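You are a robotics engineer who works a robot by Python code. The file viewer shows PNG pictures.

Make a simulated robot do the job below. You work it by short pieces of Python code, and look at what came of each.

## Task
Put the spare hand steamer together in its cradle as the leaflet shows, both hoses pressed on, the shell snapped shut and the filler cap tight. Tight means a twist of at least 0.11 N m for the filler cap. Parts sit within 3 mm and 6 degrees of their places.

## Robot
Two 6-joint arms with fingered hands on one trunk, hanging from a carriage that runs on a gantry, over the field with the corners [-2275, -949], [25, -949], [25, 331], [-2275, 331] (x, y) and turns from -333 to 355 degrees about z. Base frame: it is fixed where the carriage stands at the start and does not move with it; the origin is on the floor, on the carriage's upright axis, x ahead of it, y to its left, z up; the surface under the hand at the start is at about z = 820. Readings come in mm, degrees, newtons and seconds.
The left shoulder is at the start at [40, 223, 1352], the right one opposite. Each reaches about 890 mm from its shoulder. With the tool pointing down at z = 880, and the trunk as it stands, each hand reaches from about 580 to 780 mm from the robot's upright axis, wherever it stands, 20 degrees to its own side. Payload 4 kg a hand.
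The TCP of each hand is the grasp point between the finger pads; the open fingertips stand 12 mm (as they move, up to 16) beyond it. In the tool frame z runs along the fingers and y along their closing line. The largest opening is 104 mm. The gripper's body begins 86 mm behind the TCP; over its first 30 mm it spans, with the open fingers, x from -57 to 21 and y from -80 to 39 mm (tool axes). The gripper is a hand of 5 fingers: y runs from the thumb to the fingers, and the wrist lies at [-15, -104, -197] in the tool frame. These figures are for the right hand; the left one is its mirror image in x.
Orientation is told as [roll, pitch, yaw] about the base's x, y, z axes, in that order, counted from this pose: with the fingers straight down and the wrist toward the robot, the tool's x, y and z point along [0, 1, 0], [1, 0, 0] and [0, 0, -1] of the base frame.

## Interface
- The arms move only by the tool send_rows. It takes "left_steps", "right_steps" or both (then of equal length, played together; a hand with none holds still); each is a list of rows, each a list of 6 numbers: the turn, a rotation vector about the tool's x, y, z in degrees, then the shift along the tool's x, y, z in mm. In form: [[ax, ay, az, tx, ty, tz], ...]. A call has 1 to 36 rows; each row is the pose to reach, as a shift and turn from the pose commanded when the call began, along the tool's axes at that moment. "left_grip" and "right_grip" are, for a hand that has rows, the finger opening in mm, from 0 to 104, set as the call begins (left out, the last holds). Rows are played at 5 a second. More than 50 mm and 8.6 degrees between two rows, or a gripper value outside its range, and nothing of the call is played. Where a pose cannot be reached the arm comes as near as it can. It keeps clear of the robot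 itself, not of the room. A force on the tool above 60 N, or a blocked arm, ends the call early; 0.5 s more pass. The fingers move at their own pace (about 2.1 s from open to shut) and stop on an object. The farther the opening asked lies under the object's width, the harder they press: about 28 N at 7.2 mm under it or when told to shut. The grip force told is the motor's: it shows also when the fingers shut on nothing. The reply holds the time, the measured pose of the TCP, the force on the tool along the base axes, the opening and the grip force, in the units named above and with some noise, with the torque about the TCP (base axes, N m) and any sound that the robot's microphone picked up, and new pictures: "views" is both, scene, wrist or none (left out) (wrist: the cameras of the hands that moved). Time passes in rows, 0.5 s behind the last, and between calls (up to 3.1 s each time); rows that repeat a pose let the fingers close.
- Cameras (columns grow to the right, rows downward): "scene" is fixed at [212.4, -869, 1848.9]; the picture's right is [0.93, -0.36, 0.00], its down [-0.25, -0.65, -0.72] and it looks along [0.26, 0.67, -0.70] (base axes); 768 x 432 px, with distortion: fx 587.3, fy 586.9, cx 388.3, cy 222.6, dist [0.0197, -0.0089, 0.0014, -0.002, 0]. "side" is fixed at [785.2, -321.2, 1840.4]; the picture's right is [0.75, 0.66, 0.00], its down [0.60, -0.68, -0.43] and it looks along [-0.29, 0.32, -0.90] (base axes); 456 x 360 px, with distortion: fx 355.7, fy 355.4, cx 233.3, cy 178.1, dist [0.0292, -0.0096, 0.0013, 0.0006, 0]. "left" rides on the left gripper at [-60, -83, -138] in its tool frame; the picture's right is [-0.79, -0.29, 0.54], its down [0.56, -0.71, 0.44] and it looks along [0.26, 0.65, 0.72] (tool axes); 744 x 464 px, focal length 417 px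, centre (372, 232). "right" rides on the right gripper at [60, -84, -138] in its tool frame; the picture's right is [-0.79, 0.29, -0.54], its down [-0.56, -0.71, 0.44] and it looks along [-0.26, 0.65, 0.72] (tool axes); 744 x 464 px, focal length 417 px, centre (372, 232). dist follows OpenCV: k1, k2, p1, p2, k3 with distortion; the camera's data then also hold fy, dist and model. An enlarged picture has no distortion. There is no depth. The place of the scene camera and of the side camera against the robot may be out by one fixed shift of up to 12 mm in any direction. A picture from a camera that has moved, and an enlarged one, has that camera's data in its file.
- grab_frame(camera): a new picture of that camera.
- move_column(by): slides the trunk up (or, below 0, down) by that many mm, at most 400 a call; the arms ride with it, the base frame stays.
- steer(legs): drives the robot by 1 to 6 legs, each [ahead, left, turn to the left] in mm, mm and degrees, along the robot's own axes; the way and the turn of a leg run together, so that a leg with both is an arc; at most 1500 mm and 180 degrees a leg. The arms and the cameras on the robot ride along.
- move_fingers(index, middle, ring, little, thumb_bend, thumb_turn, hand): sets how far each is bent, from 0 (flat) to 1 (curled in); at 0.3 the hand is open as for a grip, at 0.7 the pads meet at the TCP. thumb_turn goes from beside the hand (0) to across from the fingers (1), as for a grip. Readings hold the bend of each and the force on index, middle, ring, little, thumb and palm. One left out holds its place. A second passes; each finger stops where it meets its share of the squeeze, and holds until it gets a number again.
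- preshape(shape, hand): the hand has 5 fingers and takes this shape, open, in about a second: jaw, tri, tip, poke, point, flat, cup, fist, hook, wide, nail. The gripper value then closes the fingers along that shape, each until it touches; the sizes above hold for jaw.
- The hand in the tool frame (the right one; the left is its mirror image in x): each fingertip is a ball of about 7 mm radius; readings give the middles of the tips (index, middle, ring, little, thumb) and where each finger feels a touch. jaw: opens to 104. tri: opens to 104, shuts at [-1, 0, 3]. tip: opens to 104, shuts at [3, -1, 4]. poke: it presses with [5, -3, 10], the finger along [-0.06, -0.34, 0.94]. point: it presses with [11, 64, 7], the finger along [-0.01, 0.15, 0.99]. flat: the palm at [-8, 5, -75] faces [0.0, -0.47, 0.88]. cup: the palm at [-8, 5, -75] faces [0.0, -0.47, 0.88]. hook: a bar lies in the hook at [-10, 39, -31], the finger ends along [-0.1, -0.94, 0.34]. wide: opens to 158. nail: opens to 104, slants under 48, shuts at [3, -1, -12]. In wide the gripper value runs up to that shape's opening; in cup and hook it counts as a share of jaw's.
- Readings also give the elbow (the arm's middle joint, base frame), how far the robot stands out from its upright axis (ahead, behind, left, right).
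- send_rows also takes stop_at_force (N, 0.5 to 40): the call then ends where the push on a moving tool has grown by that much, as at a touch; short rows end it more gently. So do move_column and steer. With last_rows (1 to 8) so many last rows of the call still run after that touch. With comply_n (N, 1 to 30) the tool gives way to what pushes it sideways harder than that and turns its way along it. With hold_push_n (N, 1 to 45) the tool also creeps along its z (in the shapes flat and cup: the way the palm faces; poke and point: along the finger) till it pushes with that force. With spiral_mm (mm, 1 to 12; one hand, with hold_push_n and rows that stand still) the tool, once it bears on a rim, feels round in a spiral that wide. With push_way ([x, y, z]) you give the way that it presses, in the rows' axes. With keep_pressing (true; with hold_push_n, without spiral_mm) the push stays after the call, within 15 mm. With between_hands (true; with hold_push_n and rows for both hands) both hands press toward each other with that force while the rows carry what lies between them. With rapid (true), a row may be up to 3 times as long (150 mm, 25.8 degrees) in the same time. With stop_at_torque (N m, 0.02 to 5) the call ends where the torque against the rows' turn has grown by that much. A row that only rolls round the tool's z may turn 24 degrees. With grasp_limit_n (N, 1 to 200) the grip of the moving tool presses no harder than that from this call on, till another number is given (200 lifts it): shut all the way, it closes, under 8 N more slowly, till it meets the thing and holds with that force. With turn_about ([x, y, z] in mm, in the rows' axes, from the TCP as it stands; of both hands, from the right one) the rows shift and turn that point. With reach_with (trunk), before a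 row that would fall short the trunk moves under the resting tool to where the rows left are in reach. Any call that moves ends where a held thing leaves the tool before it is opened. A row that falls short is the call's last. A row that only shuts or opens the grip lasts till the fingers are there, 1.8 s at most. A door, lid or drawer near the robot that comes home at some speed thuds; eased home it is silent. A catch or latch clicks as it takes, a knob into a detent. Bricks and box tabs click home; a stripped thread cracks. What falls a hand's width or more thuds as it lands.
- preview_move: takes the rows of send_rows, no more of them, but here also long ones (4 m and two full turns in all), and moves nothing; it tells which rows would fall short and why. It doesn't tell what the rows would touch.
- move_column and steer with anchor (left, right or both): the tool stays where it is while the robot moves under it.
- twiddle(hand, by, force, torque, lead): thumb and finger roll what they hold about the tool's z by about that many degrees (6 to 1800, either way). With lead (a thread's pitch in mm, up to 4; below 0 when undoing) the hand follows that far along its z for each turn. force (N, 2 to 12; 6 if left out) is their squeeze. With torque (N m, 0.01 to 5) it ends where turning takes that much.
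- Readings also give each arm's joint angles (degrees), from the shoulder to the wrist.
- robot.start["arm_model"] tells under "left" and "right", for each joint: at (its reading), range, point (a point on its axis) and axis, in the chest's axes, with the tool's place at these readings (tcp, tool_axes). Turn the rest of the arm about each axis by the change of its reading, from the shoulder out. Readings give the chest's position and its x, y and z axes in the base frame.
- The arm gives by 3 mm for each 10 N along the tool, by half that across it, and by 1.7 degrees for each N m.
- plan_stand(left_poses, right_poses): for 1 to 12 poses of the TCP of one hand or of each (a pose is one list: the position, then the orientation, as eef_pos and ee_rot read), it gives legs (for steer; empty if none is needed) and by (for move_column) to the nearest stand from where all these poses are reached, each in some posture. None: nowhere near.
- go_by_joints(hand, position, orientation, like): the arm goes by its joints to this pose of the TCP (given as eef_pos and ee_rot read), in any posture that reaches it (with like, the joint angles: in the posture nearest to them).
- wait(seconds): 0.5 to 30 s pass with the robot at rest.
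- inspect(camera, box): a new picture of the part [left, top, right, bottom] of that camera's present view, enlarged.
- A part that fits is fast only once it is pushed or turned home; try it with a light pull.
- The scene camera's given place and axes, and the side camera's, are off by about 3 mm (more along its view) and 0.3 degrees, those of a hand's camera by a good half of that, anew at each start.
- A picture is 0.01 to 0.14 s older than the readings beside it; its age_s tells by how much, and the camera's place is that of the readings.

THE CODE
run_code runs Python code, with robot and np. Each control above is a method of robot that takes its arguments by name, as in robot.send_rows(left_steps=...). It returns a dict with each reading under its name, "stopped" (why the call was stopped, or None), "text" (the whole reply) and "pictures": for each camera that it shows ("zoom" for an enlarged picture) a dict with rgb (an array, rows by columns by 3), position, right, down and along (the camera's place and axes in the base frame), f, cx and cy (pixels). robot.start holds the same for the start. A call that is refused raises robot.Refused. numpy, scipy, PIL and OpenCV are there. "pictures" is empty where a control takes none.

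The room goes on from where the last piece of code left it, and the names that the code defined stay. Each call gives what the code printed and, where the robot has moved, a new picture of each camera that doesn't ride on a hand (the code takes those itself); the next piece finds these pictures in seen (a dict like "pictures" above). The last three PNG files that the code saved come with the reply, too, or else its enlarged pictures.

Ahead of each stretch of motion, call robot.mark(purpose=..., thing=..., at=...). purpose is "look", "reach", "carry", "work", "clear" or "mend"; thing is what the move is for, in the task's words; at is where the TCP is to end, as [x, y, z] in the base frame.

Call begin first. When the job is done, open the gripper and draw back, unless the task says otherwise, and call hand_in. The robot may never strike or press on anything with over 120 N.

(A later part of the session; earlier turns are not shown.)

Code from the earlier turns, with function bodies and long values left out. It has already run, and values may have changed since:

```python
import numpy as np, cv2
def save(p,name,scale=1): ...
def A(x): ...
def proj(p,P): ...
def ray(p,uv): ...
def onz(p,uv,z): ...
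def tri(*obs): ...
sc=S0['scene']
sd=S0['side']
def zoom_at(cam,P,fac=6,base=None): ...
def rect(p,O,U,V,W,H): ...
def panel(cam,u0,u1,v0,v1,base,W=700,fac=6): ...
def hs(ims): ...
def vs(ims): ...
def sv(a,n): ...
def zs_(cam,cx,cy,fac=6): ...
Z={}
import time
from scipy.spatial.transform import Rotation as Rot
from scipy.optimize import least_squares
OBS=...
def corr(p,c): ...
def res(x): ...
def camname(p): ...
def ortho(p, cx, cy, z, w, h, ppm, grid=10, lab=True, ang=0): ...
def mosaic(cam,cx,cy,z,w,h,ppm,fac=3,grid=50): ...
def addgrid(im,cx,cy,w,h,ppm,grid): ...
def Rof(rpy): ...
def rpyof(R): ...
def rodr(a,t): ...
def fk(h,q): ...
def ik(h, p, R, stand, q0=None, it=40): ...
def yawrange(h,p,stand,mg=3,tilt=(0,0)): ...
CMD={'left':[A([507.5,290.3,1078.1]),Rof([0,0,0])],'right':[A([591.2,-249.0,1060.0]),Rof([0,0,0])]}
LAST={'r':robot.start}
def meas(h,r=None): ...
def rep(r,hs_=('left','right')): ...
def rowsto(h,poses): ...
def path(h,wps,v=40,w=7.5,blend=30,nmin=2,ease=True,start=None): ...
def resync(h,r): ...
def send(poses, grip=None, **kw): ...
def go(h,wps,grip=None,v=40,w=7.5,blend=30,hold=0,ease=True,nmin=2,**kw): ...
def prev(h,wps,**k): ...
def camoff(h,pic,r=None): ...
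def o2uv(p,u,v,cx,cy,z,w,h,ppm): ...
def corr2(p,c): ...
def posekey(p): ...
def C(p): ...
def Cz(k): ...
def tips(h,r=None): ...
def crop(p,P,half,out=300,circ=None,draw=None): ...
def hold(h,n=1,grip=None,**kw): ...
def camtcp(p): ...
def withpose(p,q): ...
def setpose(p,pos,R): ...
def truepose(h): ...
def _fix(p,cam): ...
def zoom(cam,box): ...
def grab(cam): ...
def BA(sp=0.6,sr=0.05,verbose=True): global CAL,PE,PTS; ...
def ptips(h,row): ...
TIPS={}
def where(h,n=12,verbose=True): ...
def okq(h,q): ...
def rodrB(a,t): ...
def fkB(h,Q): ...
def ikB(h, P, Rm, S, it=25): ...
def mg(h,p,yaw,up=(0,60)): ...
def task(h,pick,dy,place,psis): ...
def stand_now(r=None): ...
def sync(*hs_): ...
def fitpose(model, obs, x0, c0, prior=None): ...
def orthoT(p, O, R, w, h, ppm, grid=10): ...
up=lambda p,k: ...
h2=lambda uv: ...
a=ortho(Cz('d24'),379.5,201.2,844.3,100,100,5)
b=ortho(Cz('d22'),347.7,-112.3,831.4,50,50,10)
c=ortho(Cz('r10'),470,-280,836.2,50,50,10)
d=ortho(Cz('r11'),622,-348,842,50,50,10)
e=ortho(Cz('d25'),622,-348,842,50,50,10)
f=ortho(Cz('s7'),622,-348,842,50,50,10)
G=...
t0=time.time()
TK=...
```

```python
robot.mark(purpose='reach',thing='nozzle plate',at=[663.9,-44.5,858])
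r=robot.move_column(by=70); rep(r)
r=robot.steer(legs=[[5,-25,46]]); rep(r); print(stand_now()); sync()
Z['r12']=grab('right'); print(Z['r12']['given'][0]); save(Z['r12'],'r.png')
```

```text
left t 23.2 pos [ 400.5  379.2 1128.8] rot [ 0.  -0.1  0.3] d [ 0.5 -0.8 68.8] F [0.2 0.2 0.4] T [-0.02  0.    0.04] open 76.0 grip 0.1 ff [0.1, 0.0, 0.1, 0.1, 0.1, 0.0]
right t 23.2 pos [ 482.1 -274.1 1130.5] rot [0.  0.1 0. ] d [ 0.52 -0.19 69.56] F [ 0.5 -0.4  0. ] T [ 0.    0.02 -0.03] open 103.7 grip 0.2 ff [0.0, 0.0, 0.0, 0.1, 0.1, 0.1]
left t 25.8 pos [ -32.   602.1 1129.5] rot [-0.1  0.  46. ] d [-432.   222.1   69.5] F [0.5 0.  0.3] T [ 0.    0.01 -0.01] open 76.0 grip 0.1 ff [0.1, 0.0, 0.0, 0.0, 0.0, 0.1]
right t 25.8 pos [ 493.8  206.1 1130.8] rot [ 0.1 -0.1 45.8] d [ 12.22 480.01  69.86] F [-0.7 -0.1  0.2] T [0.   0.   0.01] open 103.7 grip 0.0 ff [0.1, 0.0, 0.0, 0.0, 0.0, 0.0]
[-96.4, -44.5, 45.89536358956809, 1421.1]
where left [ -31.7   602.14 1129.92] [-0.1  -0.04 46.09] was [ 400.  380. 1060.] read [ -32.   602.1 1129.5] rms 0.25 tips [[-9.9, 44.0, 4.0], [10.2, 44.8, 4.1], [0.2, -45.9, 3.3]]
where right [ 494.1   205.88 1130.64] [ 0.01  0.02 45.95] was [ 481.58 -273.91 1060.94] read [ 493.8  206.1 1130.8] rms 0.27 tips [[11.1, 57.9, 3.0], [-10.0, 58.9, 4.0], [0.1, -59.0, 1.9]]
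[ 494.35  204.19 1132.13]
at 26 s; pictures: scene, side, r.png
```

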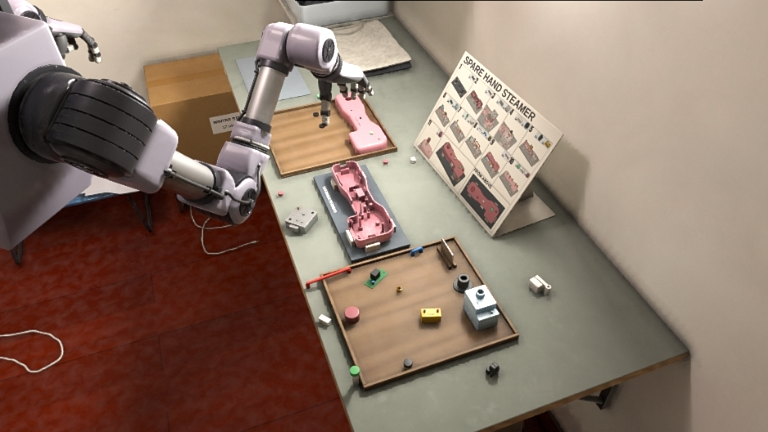

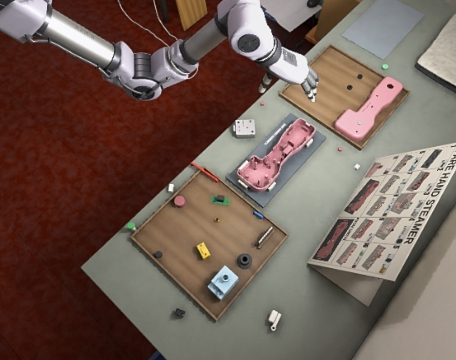

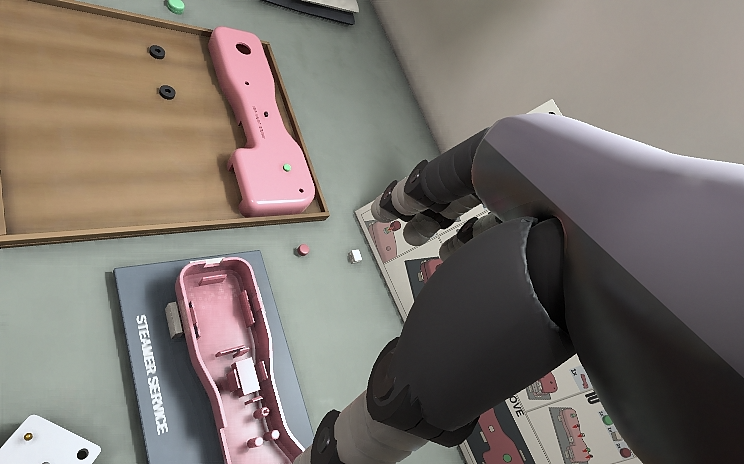

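```python
Z['r13']=zs_('right',245,400,4); Z['r14']=zs_('right',300,210,4); Z['r15']=zs_('right',60,420,5); Z['r16']=zs_('right',210,70,4)
Z['s15']=zs_('scene',360,215); Z['s16']=zs_('scene',350,275); Z['s17']=zs_('scene',375,360); Z['d26']=zs_('side',150,235); Z['d27']=zs_('side',215,180);Z['s18']=zs_('scene',400,255)
sv(vs([hs([Z['r13']['rgb'],Z['r14']['rgb']]),hs([Z['r15']['rgb'],Z['r16']['rgb']])]),'a.png')
sv(vs([hs([Z['s15']['rgb'],Z['s16']['rgb']]),hs([Z['s17']['rgb'],Z['d26']['rgb'],Z['d27']['rgb'][:,:330]])]),'b.png')
```

```text
at 26 s; pictures: a.png, b.png
```

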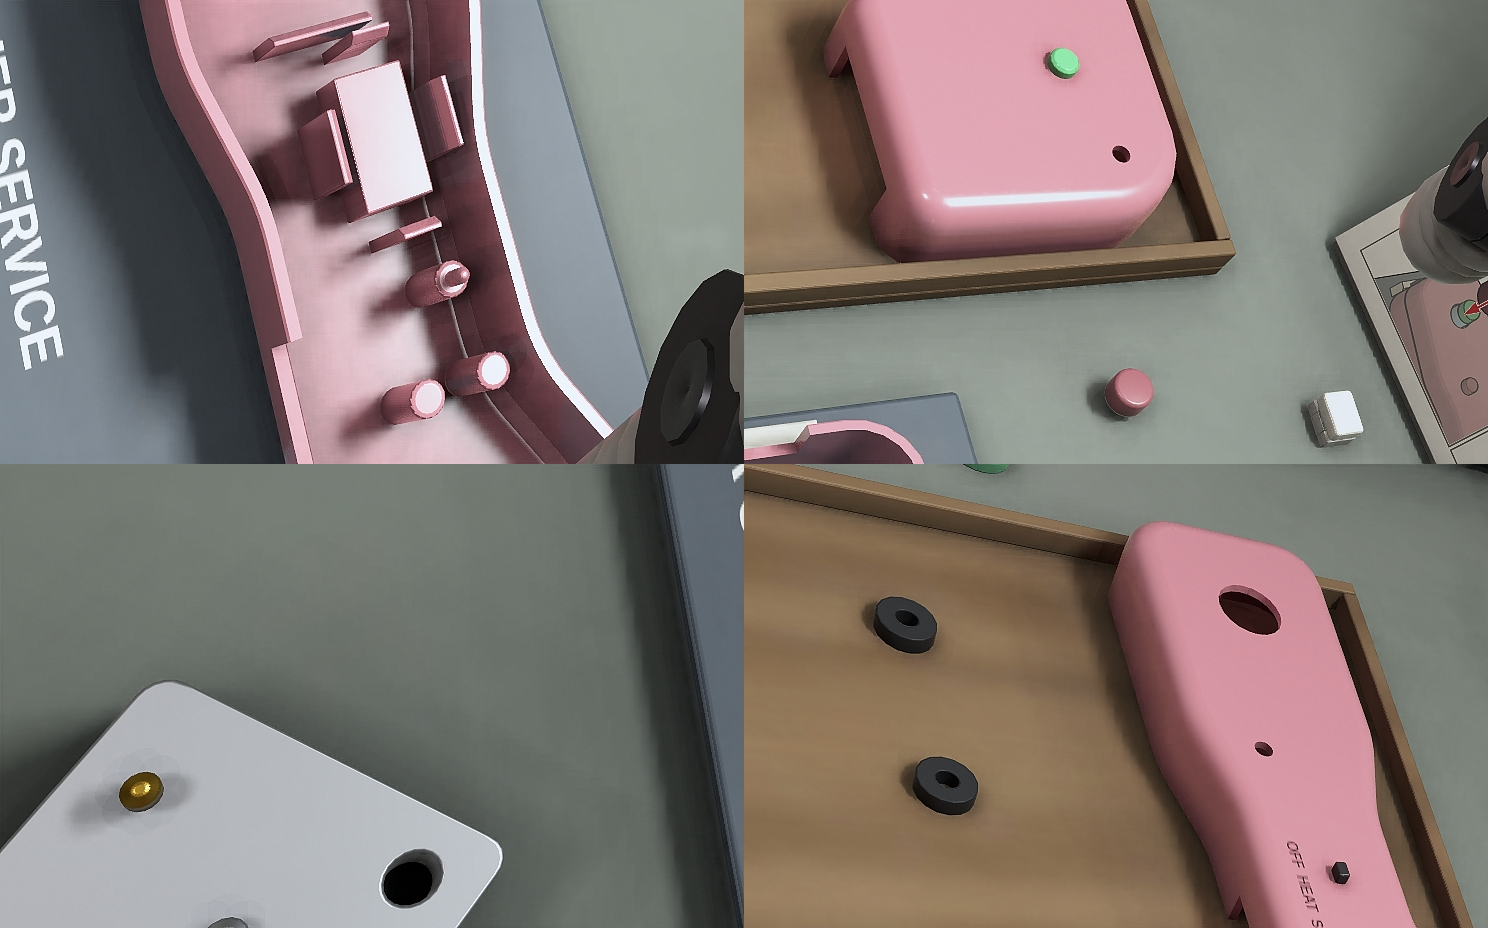

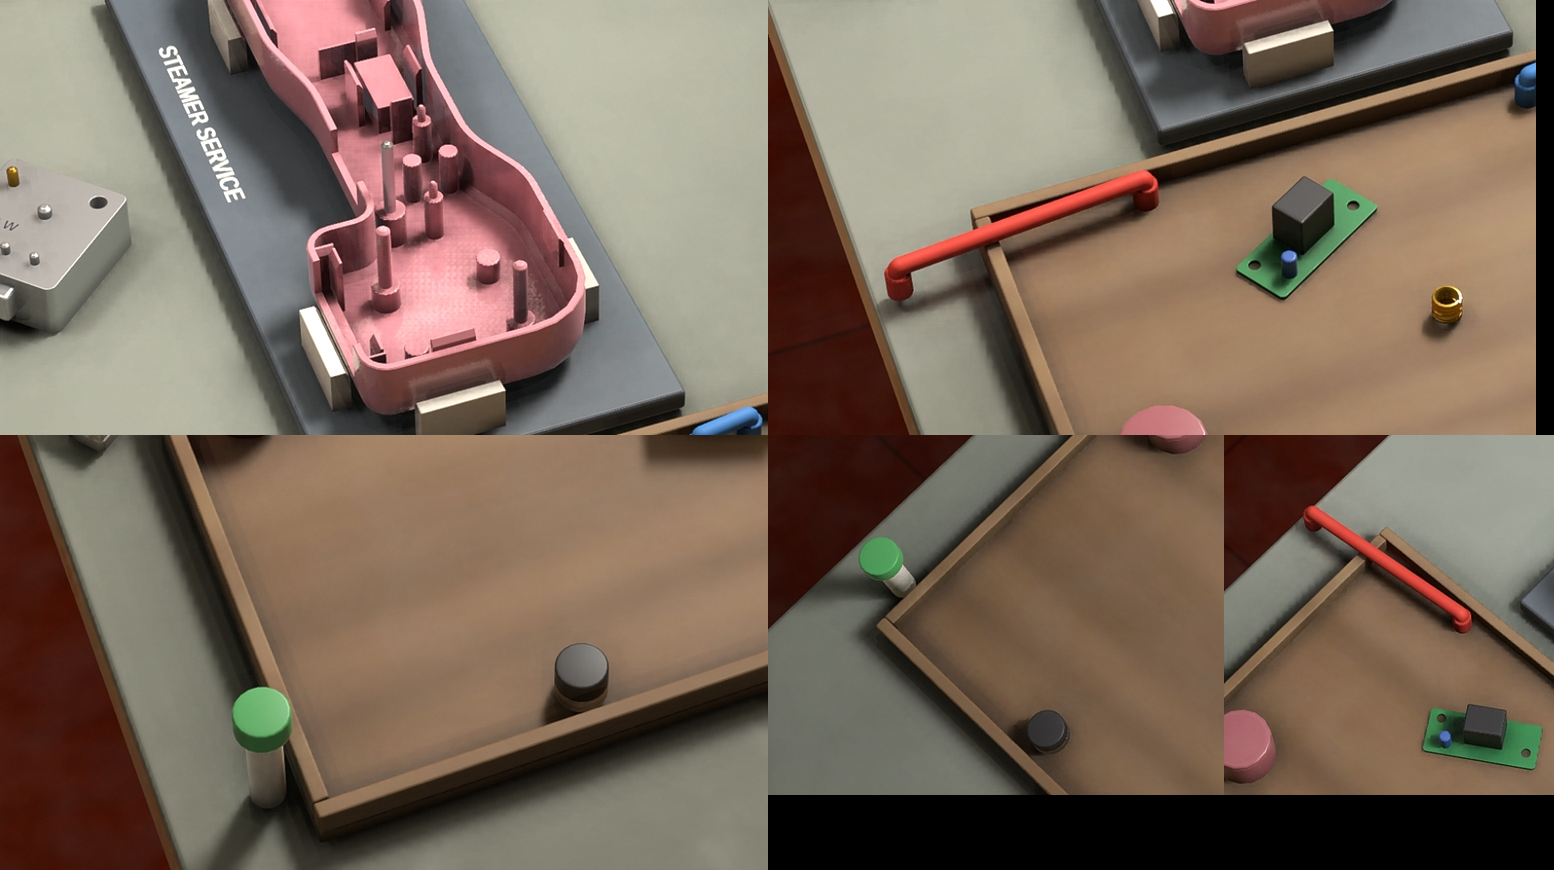

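```python
def add(k,**d):
    for n,uv in d.items(): OBS.setdefault(n,[]).append((k,uv))
add('r13',c_postA=(493,370),c_postB=(427,399),c_pin1=(463,273),c_ped1=(431,190),c_ped2=(399,62),c_ped3=(330,79),c_ped4=(363,211))
add('r14',led=(321,61),h2=(377,154),plug2=(389,390),trayc=(491,240)); add('r15',bh1=(412,414))
add('r16',ring1=(162,155),ring2=(203,314),hbig=(506,146),h1=(520,285),stub=(598,403))
add('s15',c_steel=(388,146),c_postA=(448,151),c_postB=(412,160),c_pin1=(421,107),c_pin2=(433,184),c_bsp=(488,259),c_bpn=(383,231),c_bpf=(520,265))
add('d18',c_bpn=h2((383,291)),c_bpf=h2((420,499)))
add('s17',filt=(262,277)); add('d26',filt=(112,120),therm=(279,293))
BA(sp=0.8)
for n in PTS:
    if n.startswith(('c_','p1a','pl','neck','tnip','pr','pb','bh','pcb','trig','stand','spring','therm','fuse','cap','filt')): print(n,PTS[n])
```

```text
scene [-4.3  -2.09  0.07  0.16  0.2   0.04]
side [-3.16  3.72 -5.   -0.05 -0.22 -0.09]
left [-0.31  0.13 -1.18  0.06  0.06 -0.02]
right [-3.16  0.32  0.85 -0.05 -0.06 -0.02]
left [ 316.5  320.  1198. ] [ 0.62  0.56 -0.13  0.02 -0.01  0.03]
left [ 366.2  494.8 1063.1] [-0.3  -0.12  0.76 -0.01  0.03 -0.04]
left [366.5 494.8 983.1] [-0.28 -0.24 -0.32 -0.   -0.01  0.  ]
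left [ 423.8  230.1 1216.2] [-0.16 -0.17 -0.04 -0.01 -0.01  0.01]
right [ 393.   187.6 1268.7] [ 0.17 -0.21  0.03 -0.01 -0.01  0.04]
right [ 398.  -214.  1198.9] [-0.04  0.36 -0.54  0.03  0.01 -0.03]
right [ 507.7 -188.7 1198.8] [ 0.07 -0.15  0.31 -0.02 -0.01 -0.01]
rms mm 0.48636513272475235 [(('hubP', 'd14'), 1.4), (('hubD', 'd14'), 1.0), (('epost', 'd3'), 0.8), (('sh_bsp', 'l11'), 0.9), (('c_ped4', 'r13'), 0.9), (('trayc', 'r14'), 4.4), (('hubD', 's9'), 2.2)]
p1a [557.29 315.05 838.16]
plug2 [658.14 348.97 830.29]
neck [ 661.1  -208.26  892.5 ]
tnip [ 670.19 -247.16  869.7 ]
stand [ 663.19 -132.21  852.61]
pr [ 572.6  -193.19  854.1 ]
pb [ 545.83 -184.18  854.67]
plug1 [353.01 323.46 829.2 ]
bh1 [408.05 202.62 844.39]
bh2 [349.72 199.56 844.68]
trig [ 831.15 -214.7   842.7 ]
pcb1 [509.62 -34.13 826.94]
pcb2 [464.75 -48.35 826.41]
c_steel [516.44 141.5  892.91]
c_postA [548.71 161.53 862.25]
c_postB [532.67 161.59 862.18]
c_pin1 [544.73 183.64 869.86]
c_pin2 [533.77 137.65 869.62]
c_bsp [545.59 105.35 851.93]
c_ped1 [548.03 203.97 855.55]
c_ped2 [547.94 235.09 856.28]
c_ped3 [531.5  235.42 856.08]
c_ped4 [532.03 204.15 855.7 ]
spring [524.18 -95.24 834.92]
therm [ 470.   -279.46  836.33]
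plA [663.49 -15.4  866.49]
plB [663.65 -73.64 866.57]
plH [661.65 -63.26 845.36]
fuse [ 347.18 -112.31  831.59]
cap [ 402.87 -128.4   843.86]
pcbblk [487.36 -39.5  844.44]
c_bpn [501.64 105.49 882.45]
c_bpf [545.64  67.13 882.9 ]
filt [ 361.02 -275.96  867.17]
at 26 s; pictures: none, as the robot has not moved
```

```python
OBS['trayc']=[o for o in OBS['trayc'] if o[0]!='r14']
def chk(h,ps):
    t=robot.preview_move(**{h+'_steps':rowsto(h,ps)})['text'].split('\n')[0]
    if 'every row' not in t: raise Exception(t)
def go(h,wps,grip=None,v=40,w=7.5,blend=30,hold=0,ease=True,nmin=2,**kw):
    ps=path(h,wps,v,w,blend,nmin,ease); ps+= [ps[-1]]*hold
    chk(h,ps[:36])
    while len(ps)>36:
        send({h:ps[:36]},grip,**kw); ps=ps[36:]; chk(h,ps[:36])
    return send({h:ps},grip,**kw)
def rep(r,hs_=('left','right')):
    LAST['r']=r
    for h in hs_:
        p,R=meas(h,r); ff=r[h+'_finger forces']
        print(h,'t',r['time_s'],'pos',p,'rot',A(r[h+'_ee_rot']),'d',p-CMD[h][0],'F',A(r[h+'_contact_force']),'T',A(r[h+'_torque']),'open',r[h+'_opening'],'ff',ff)
    known=set(robot.start.keys())
    ex={k:v for k,v in r.items() if k not in known and k not in('pictures','text') and 'allow a turn' not in k and not k.startswith('stopped in') and not (k.endswith(('mean force','_touch')) and k.split('_')[0] not in hs_)}
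    if r.get('stopped') or ex: print('   >',r.get('stopped') or '',ex)
R_='right'
r=robot.preshape(shape='tri',hand=R_); LAST['r']=r
r=go(R_,[((663.6,-44.5,935),(0,0,0)),((663.6,-44.5,890),None)],grip=30)
print(r['right_fingertips'])
Z['r17']=zs_('right',365,350,2.2); save(Z['r17'],'r.png')
```

```text
right t 29.8 pos [660.2 -44.3 890.2] rot [-0.3  0.2  0.1] d [-3.4  0.2  0.2] F [-0.6 -0.9  0.3] T [-0.01  0.   -0.02] open 28.1 ff [0.1, 0.0, 0.0, 0.0, 0.0, 0.0]
[[6.7, 22.2, 4.8], [-9.5, 21.9, 3.8], [-26.6, -6.2, -55.9], [-42.4, -10.5, -62.1], [0.2, -23.0, 3.3]]
at 30 s; pictures: scene, side, r.png
```

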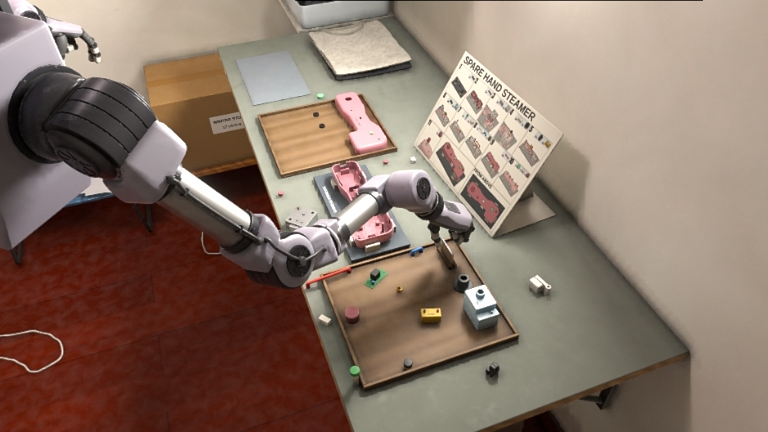

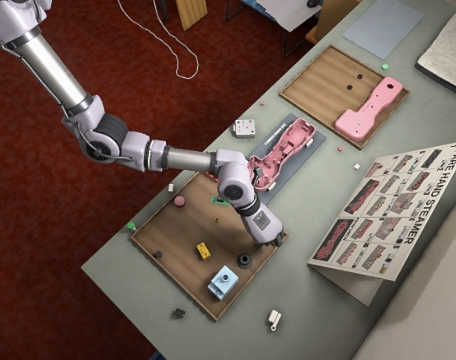

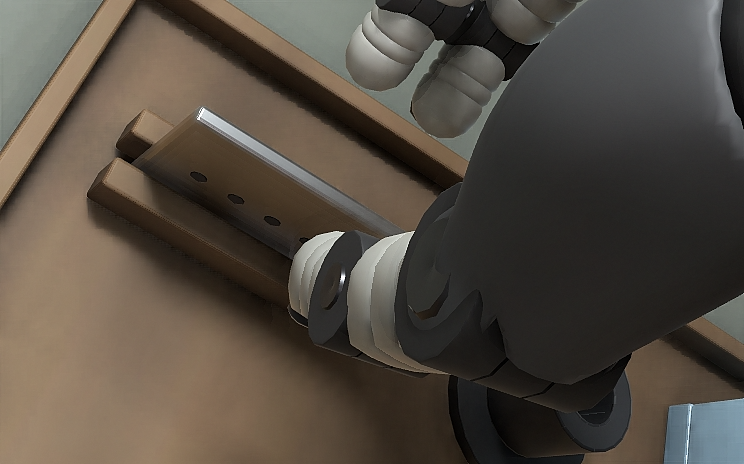

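```python
p=Cz('r17'); print(Z['r17']['given'][0]-CMD[R_][0]); sync(R_)
print('plA',onz(p,(201,111),866.5),PTS['plA'],'stand',onz(p,(584,390),852.6))
def tipdraw(p,h,im=None):
    im=np.asarray(p['rgb']).astype('uint8').copy() if im is None else im
    for i in(0,1,4):
        P=p['tcp'][0]+p['tcp'][1]@TIPS[h][i]; uv=proj(p,P)[0]; rr=7*p['f']/np.dot(P-p['position'],p['along'])
        cv2.circle(im,(int(uv[0]),int(uv[1])),int(rr),(0,255,0),1,cv2.LINE_AA)
    return im
T=CMD[R_][0]+TIPS[R_]@CMD[R_][1].T
ims=[]
for cam,base in(('scene',sc),('side',sd)):
    z=C(zoom_at(cam,T[0],6,base))
    for i in(4,1,0): ims.append(crop(z,T[i],20,230,7))
sv(vs([tipdraw(p,R_),hs(ims)]),'a.png')
```

```text
[-1.75  1.12  1.09]
where right [663.5  -44.65 890.24] [ 0.02 -0.07 -0.05] was [663.6 -44.5 890. ] read [660.2 -44.3 890.2] rms 0.28 tips [[7.0, 21.9, 4.0], [-10.2, 22.1, 4.1], [-0.2, -23.0, 3.0]]
plA [664.97 -14.21 866.5 ] [663.49 -15.4  866.49] stand [ 663.05 -128.99  852.6 ]
at 30 s; pictures: scene, side, a.png
```

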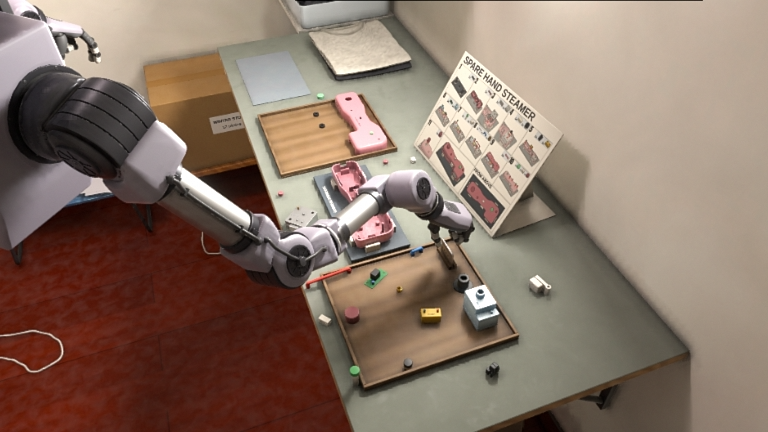

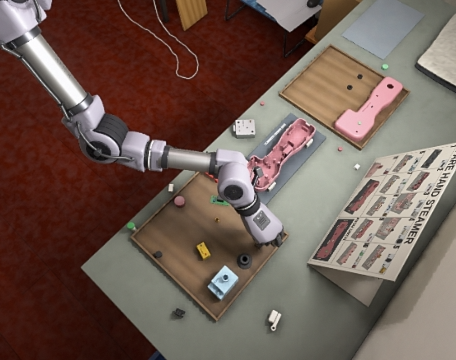

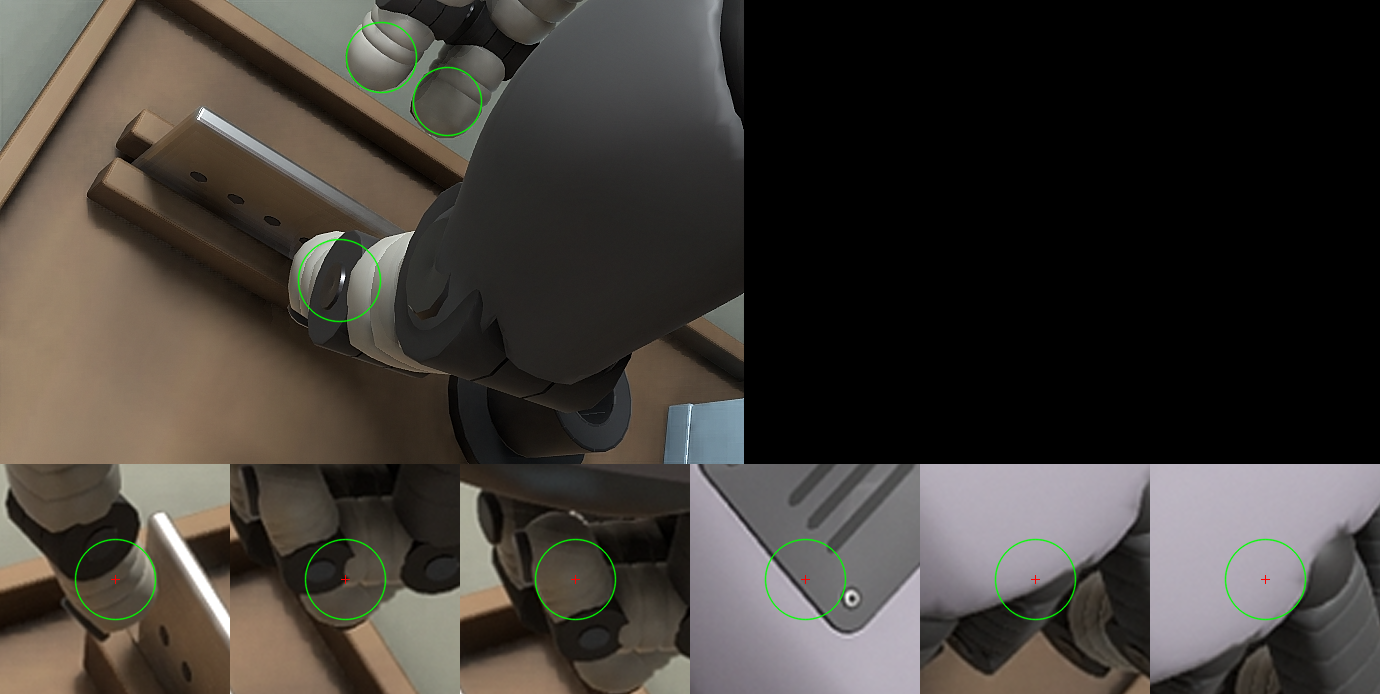

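```python
r=go(R_,[((665.3,-43.6,859),(0,0,0))],v=20)
Z['r18']=zs_('right',365,300,2.2)
r=hold(R_,1,grip=0,grasp_limit_n=15); sync(R_)
Z['r19']=zs_('right',365,300,2.2)
sv(hs([Z['r18']['rgb'],Z['r19']['rgb']]),'a.png')
```

```text
right t 30.9 pos [664.8 -43.  858.6] rot [-0.3  0.2  0.1] d [-0.5  0.6 -0.4] F [ 0.7 -0.7  0.3] T [-0.01 -0.01 -0.02] open 28.1 ff [0.0, 0.1, 0.0, 0.0, 0.0, 0.0]
right t 32.4 pos [664.5 -43.1 858.4] rot [-0.3  0.2  0.1] d [-0.8  0.5 -0.6] F [-0.3  0.  -0.1] T [-0.02  0.03 -0.02] open 0.2 ff [3.2, 3.7, 0.0, 0.0, 7.2, 0.0]
   >  {'right_mean force': [-0.03, 0.12, 0.24], 'right_touch': [[6.3, 2.6, 4.2], [-9.9, 2.8, 3.4], None, None, [0.9, -1.4, 4.3]]}
where right [665.15 -43.75 859.11] [ 0.01  0.1  -0.04] was [665.3 -43.6 859. ] read [664.5 -43.1 858.4] rms 0.28 tips [[5.9, 8.1, 4.1], [-10.1, 7.9, 4.1], [0.1, -6.9, 3.1]]
at 32 s; pictures: scene, side, a.png
```

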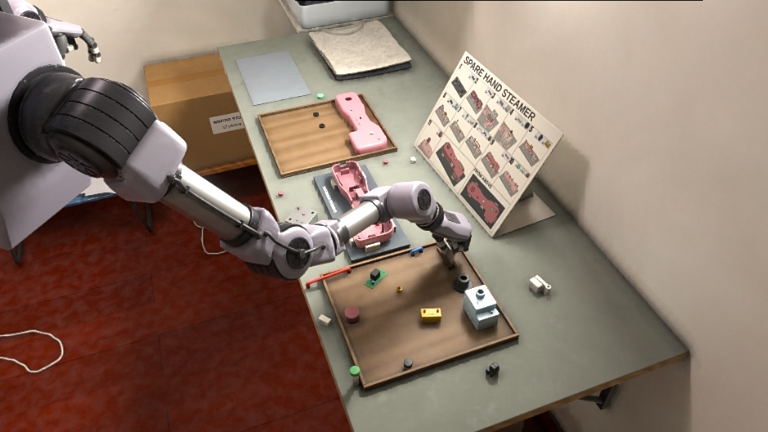

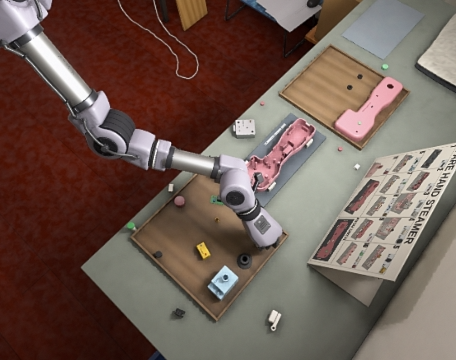

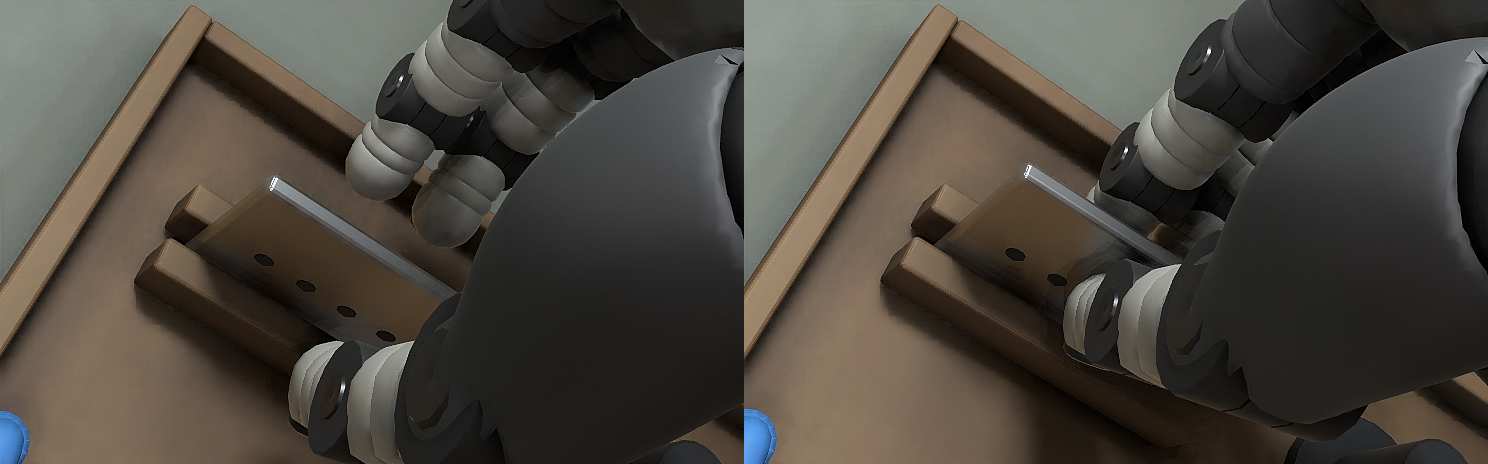

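```python
print(onz(Cz('r18'),(273,182),866.5),onz(Cz('r19'),(285,170),866.5),[onz(Cz('r18'),uv,845.4) for uv in((263,260),(305,285),(346,311),(386,336))],[onz(Cz('r19'),uv,845.4) for uv in((270,254),(312,280))])
robot.mark(purpose='carry',thing='nozzle plate',at=[479.3,86.5,882])
p0=CMD[R_][0]
r=go(R_,[(p0+A([0,0,75]),None),((479.3,86.5,940),(0,0,0)),((479.3,86.5,911),None)],blend=25); sync(R_)
Z['r20']=zs_('right',340,320,1.7); Z['d28']=zs_('side',250,170); Z['s19']=zs_('scene',355,230)
sv(vs([hs([Z['r20']['rgb'],Z['s19']['rgb']]),Z['d28']['rgb']]),'a.png')
```

```text
[663.14 -14.87 866.5 ] [666.41 -16.05 866.5 ] [array([661.2 , -25.09, 845.4 ]), array([661.36, -34.62, 845.4 ]), array([661.24, -44.31, 845.4 ]), array([661.19, -54.01, 845.4 ])] [array([662.92, -26.03, 845.4 ]), array([662.93, -35.73, 845.4 ])]
right t 34.9 pos [479.5  87.7 911.8] rot [-0.3  0.1  0.1] d [0.2 1.2 0.8] F [-0.3  0.3  0. ] T [ 0.01 -0.01 -0.02] open 0.2 ff [8.2, 7.4, 0.0, 0.0, 15.5, 0.1]
   >  {'right_touch': [[5.8, 3.9, 3.3], [-9.8, 3.4, 2.6], None, None, [0.0, -1.3, 4.6]]}
where right [479.22  86.39 910.59] [-0.02 -0.03  0.05] was [479.3  86.5 911. ] read [479.5  87.7 911.8] rms 0.27 tips [[5.9, 8.1, 4.1], [-10.0, 6.9, 4.0], [0.1, -6.0, 3.0]]
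at 35 s; pictures: scene, side, a.png
```

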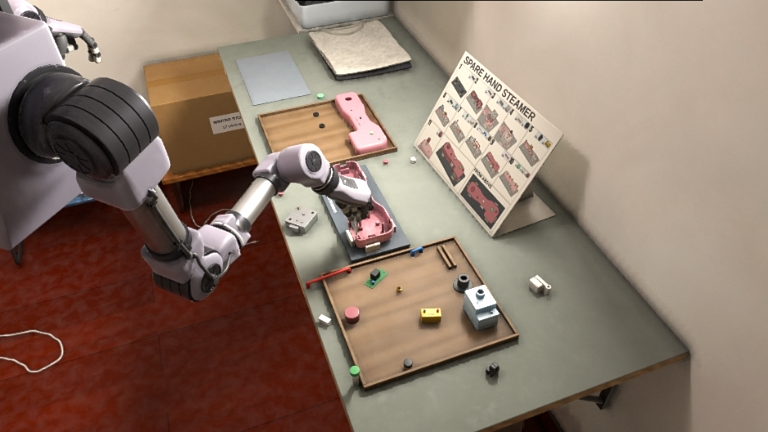

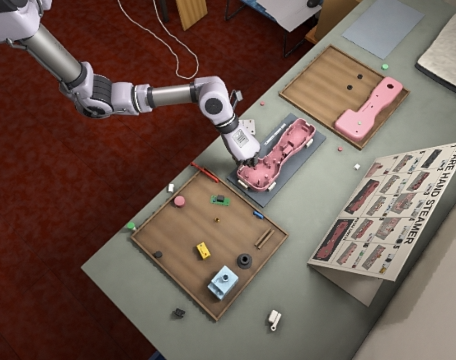

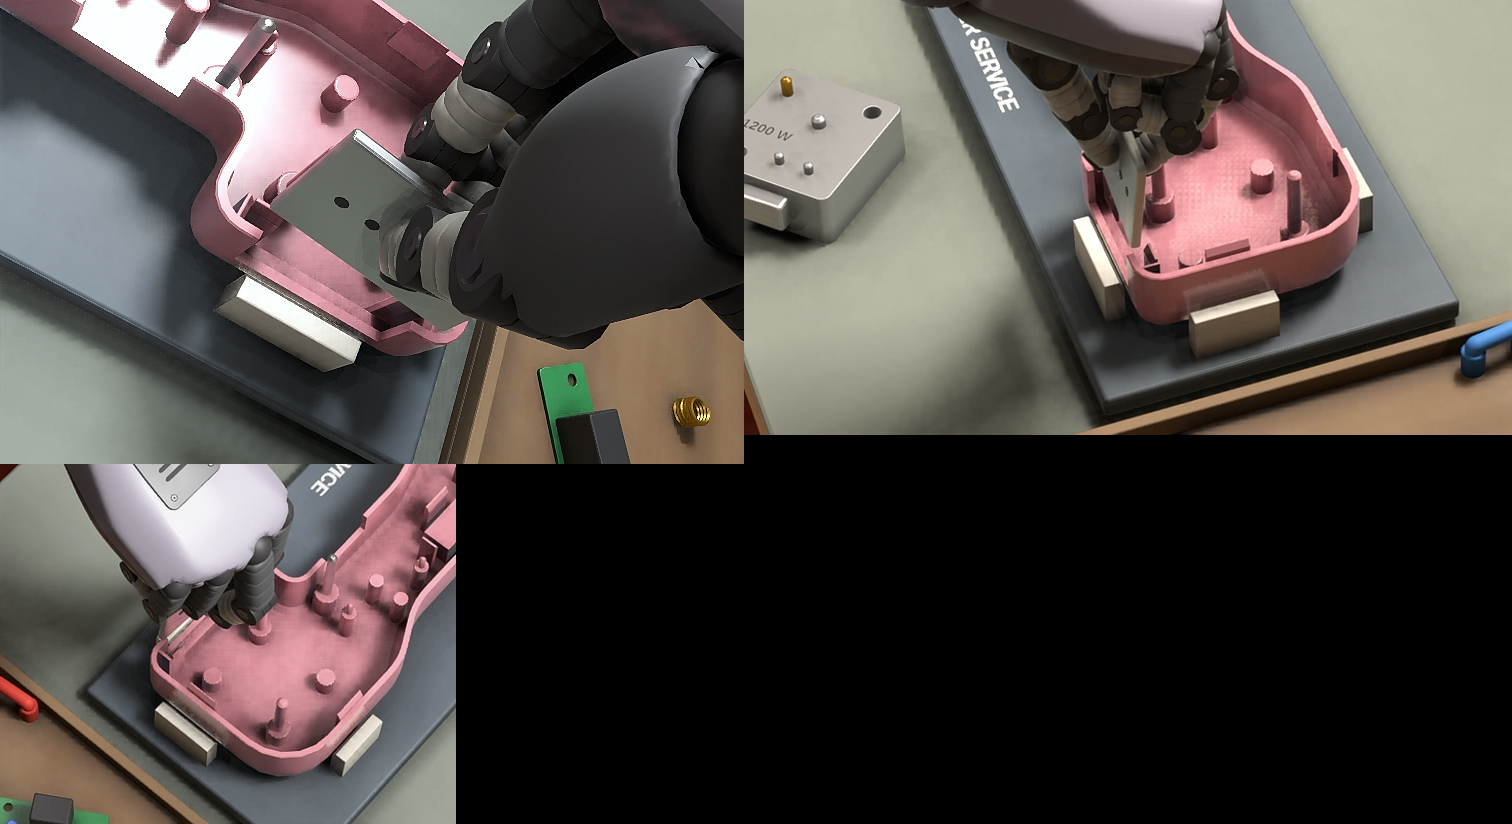

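```python
Z['r21']=zs_('right',325,305,4); Z['r22']=zs_('right',365,360,4)
def sub(p,x0,y0,x1,y1,k):
    q=dict(p); M=np.array([[k,0,-k*x0],[0,k,-k*y0]],float)
    q['rgb']=cv2.warpAffine(np.asarray(p['rgb']).astype('uint8'),M,(int((x1-x0)*k),int((y1-y0)*k)),flags=cv2.INTER_CUBIC)
    q['f']=p['f']*k; q['cx']=(p['cx']-x0)*k; q['cy']=(p['cy']-y0)*k; return q
Z['s20']=sub(Z['s19'],320,120,470,290,3); Z['d29']=sub(Z['d28'],130,110,250,230,4)
sv(vs([hs([Z['r21']['rgb'],Z['r22']['rgb']]),hs([np.pad(Z['s20']['rgb'],((0,0),(0,294),(0,0))),Z['d29']['rgb']])]),'a.png')
```

```text
at 35 s; pictures: a.png
```

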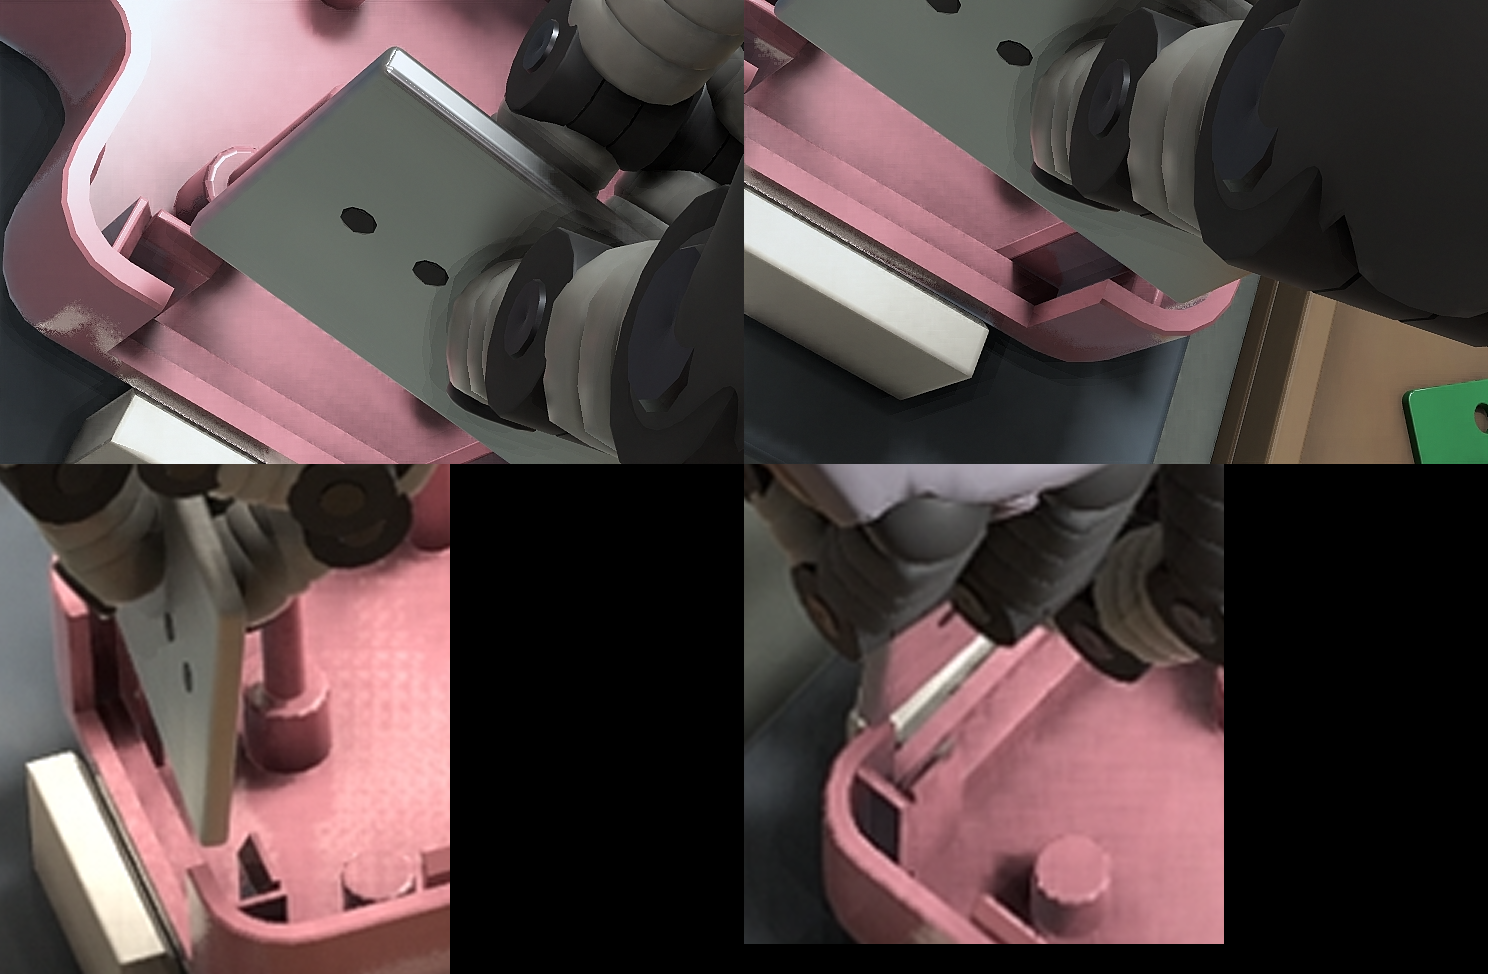

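```python
def locate(obs,sig=1.2):
    # obs: (pic,P,uv) -> shift of the hand against its commanded pose
    def res(x):
        out=[x/sig*0.3]
        for p,P,uv in obs:
            P=PTS[P] if isinstance(P,str) else A(P)
            out.append((proj(p,P-x)[0]-A(uv))*np.linalg.norm(P-p['position'])/p['f'])
        return np.concatenate(out)
    s=least_squares(res,np.zeros(3)); print('hand off',s.x,'res',np.round(s.fun[3:],1).tolist()); return s.x
def sh(p,d):
    q=dict(p); q['position']=A(p['position'])+d; return q
d=locate([(Cz('r20'),'c_steel',(269,25)),(Cz('r20'),'c_bsp',(346,88)),(Cz('r20'),'pcb1',(572,380)),(Cz('r20'),'spring',(698,411))])
PL=dict(TA=(0,29.1,21),h1=(-1.9,19.2,0),h2=(-1.9,9.6,0),h4=(-1.9,-9.6,0),h5=(-1.9,-19.2,0),BA=(-1.9,29.5,-21),TB=(0,-29.6,20.6),BB=(0,-29.8,-21))
pr=sh(Cz('r21'),d); ps_=Cz('s20')
x=fitpose(PL,[(pr,'TA',(394,58)),(pr,'h1',(358,220)),(pr,'h2',(430,273)),(pr,'BA',(189,234)),(ps_,'h4',(169,162)),(ps_,'h5',(187,213)),(ps_,'TB',(232,151)),(ps_,'BB',(213,380))],[479,86,897,0,0,0],np.zeros(3))
a=ortho(pr,482,112,868.6,30,24,20,2,lab=False); addgrid(a,482,112,30,24,20,4)
b=ortho(sh(Cz('r22'),d),482,60,868.6,30,24,20,2,lab=False); addgrid(b,482,60,30,24,20,4)
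c=ortho(Cz('s15'),482,112,868.6,30,24,20,2,lab=False); addgrid(c,482,112,30,24,20,4)
e=ortho(Cz('s15'),482,60,868.6,30,24,20,2,lab=False); addgrid(e,482,60,30,24,20,4)
sv(vs([hs([a,b]),hs([c,e])]),'a.png')
```

```text
hand off [ 0.06 -0.69  0.68] res [-0.8, 0.4, -0.2, 0.6, 0.6, -0.0, 0.4, -0.9]
fit [479.97  84.95 899.61   1.31   5.11  -4.19] res [0.3, 0.1, -0.0, -0.2, 0.0, -0.1, -0.3, 0.1, 0.0, -0.1, 0.1, -0.1, -0.2, -0.2, 0.1, 0.4]
at 35 s; pictures: a.png
```

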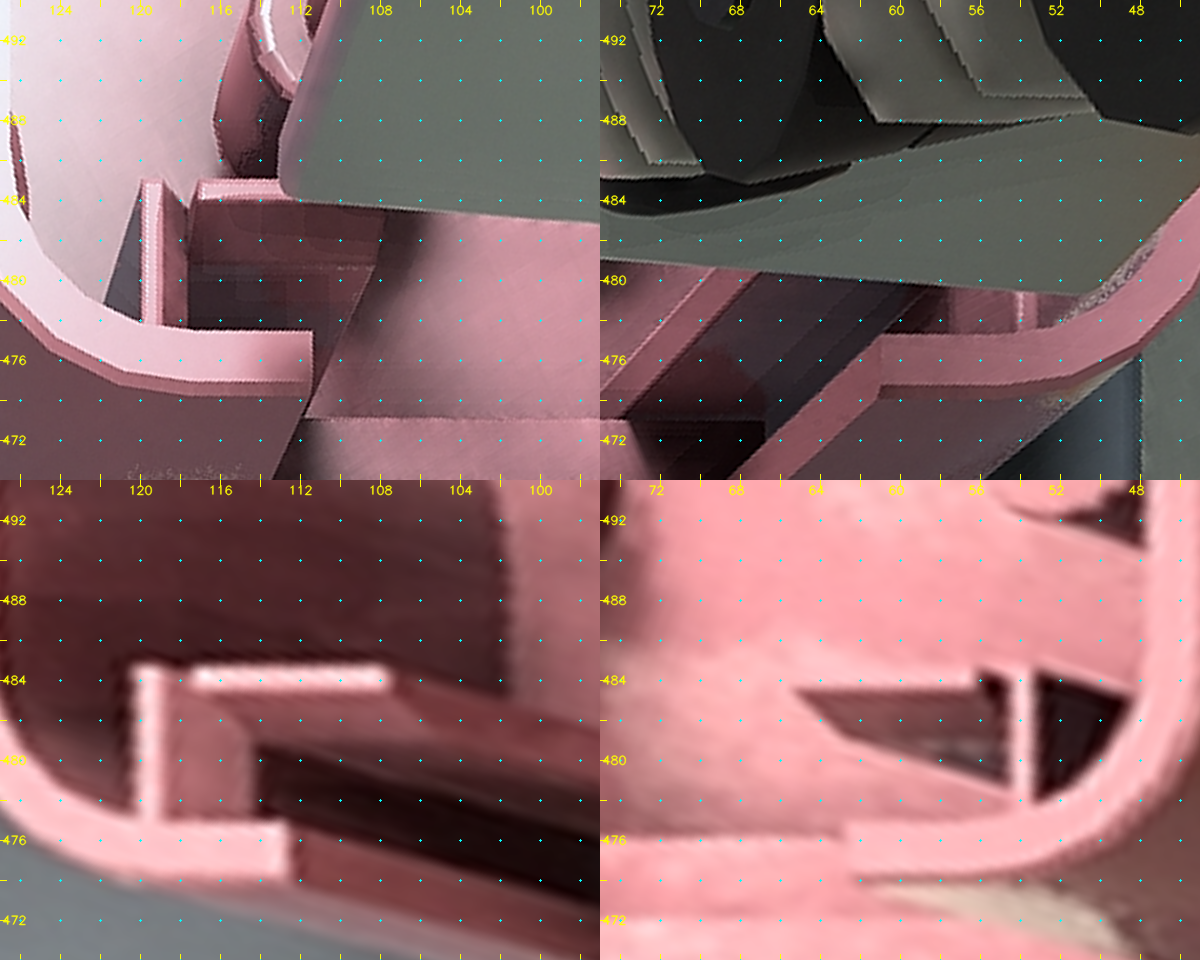

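```python
def rv(v): return Rot.from_rotvec(np.radians(A(v))).as_matrix()
def aim(h,x,c,Rt=None,d=np.zeros(3)):
    # part now at x (pos,rotvec); returns commanded hand pose that puts it at c with rotation Rt
    D=(np.eye(3) if Rt is None else Rt)@rv(x[3:]).T; p,R=CMD[h]
    return A(c)+D@(p+d-x[:3])-d, D@R
w1=aim(R_,x,(480.0,86.7,894),d=d); w2=aim(R_,x,(479.7,86.7,883),d=d); w3=aim(R_,x,(479.6,86.7,864),d=d); print(w1[0],rpyof(w1[1]))
r=go(R_,[w1],v=10,w=3)
Z['r21']=zs_('right',325,305,4); Z['s19']=zs_('scene',355,230); Z['s20']=sub(Z['s19'],320,120,470,290,3); Z['r20']=zs_('right',340,320,1.7)
sv(hs([Z['r21']['rgb'],Z['s20']['rgb']]),'a.png')
```

```text
[478.15  88.31 904.85] [-1.52 -5.09  4.31]
right t 36.6 pos [477.6  88.9 903.6] rot [-1.7 -5.2  4.4] d [-0.55  0.59 -1.25] F [-0.2  0.1 -0.7] T [-0.04  0.03 -0.01] open 0.2 ff [8.2, 7.2, 0.1, 0.1, 15.4, 0.0]
   >  {'right_touch': [[6.1, 4.6, 3.6], [-9.9, 3.2, 3.2], None, None, [0.1, -1.2, 3.8]]}
at 37 s; pictures: scene, side, a.png
```

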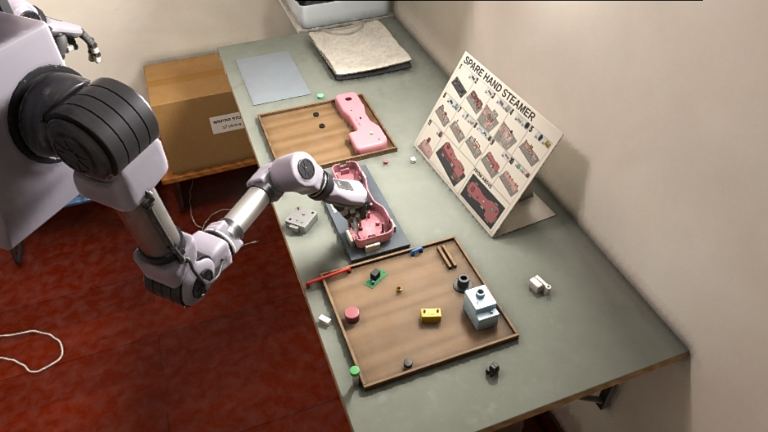

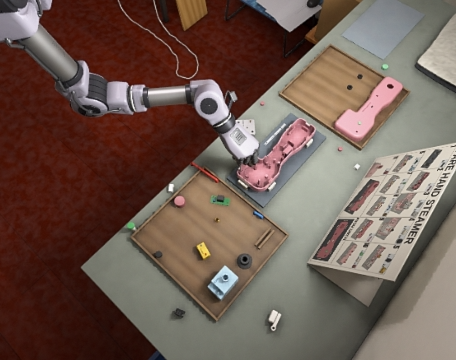

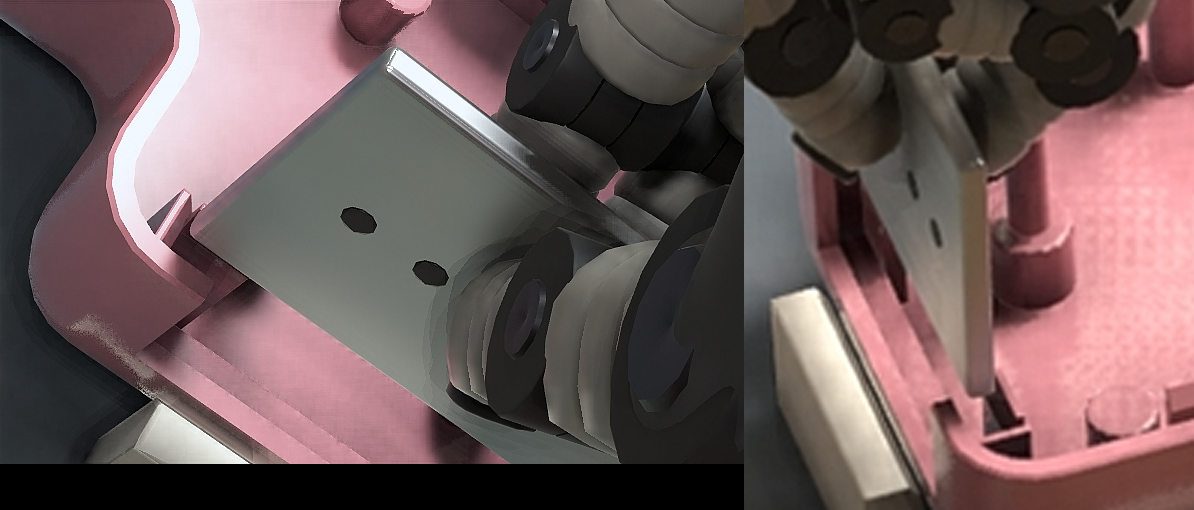

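```python
ps_=Cz('s20'); print(onz(ps_,(236,394),873),onz(ps_,(230,168),914.6))
pr=Cz('r21'); print(onz(pr,(189,234),873), onz(pr,(208,299),868.6),onz(pr,(186,190),868.6))
```

```text
[479.39  57.71 873.  ] [480.01  56.63 914.6 ]
[477.9  116.88 873.  ] [475.43 110.45 868.6 ] [485.09 118.98 868.6 ]
at 37 s; pictures: none, as the robot has not moved
```

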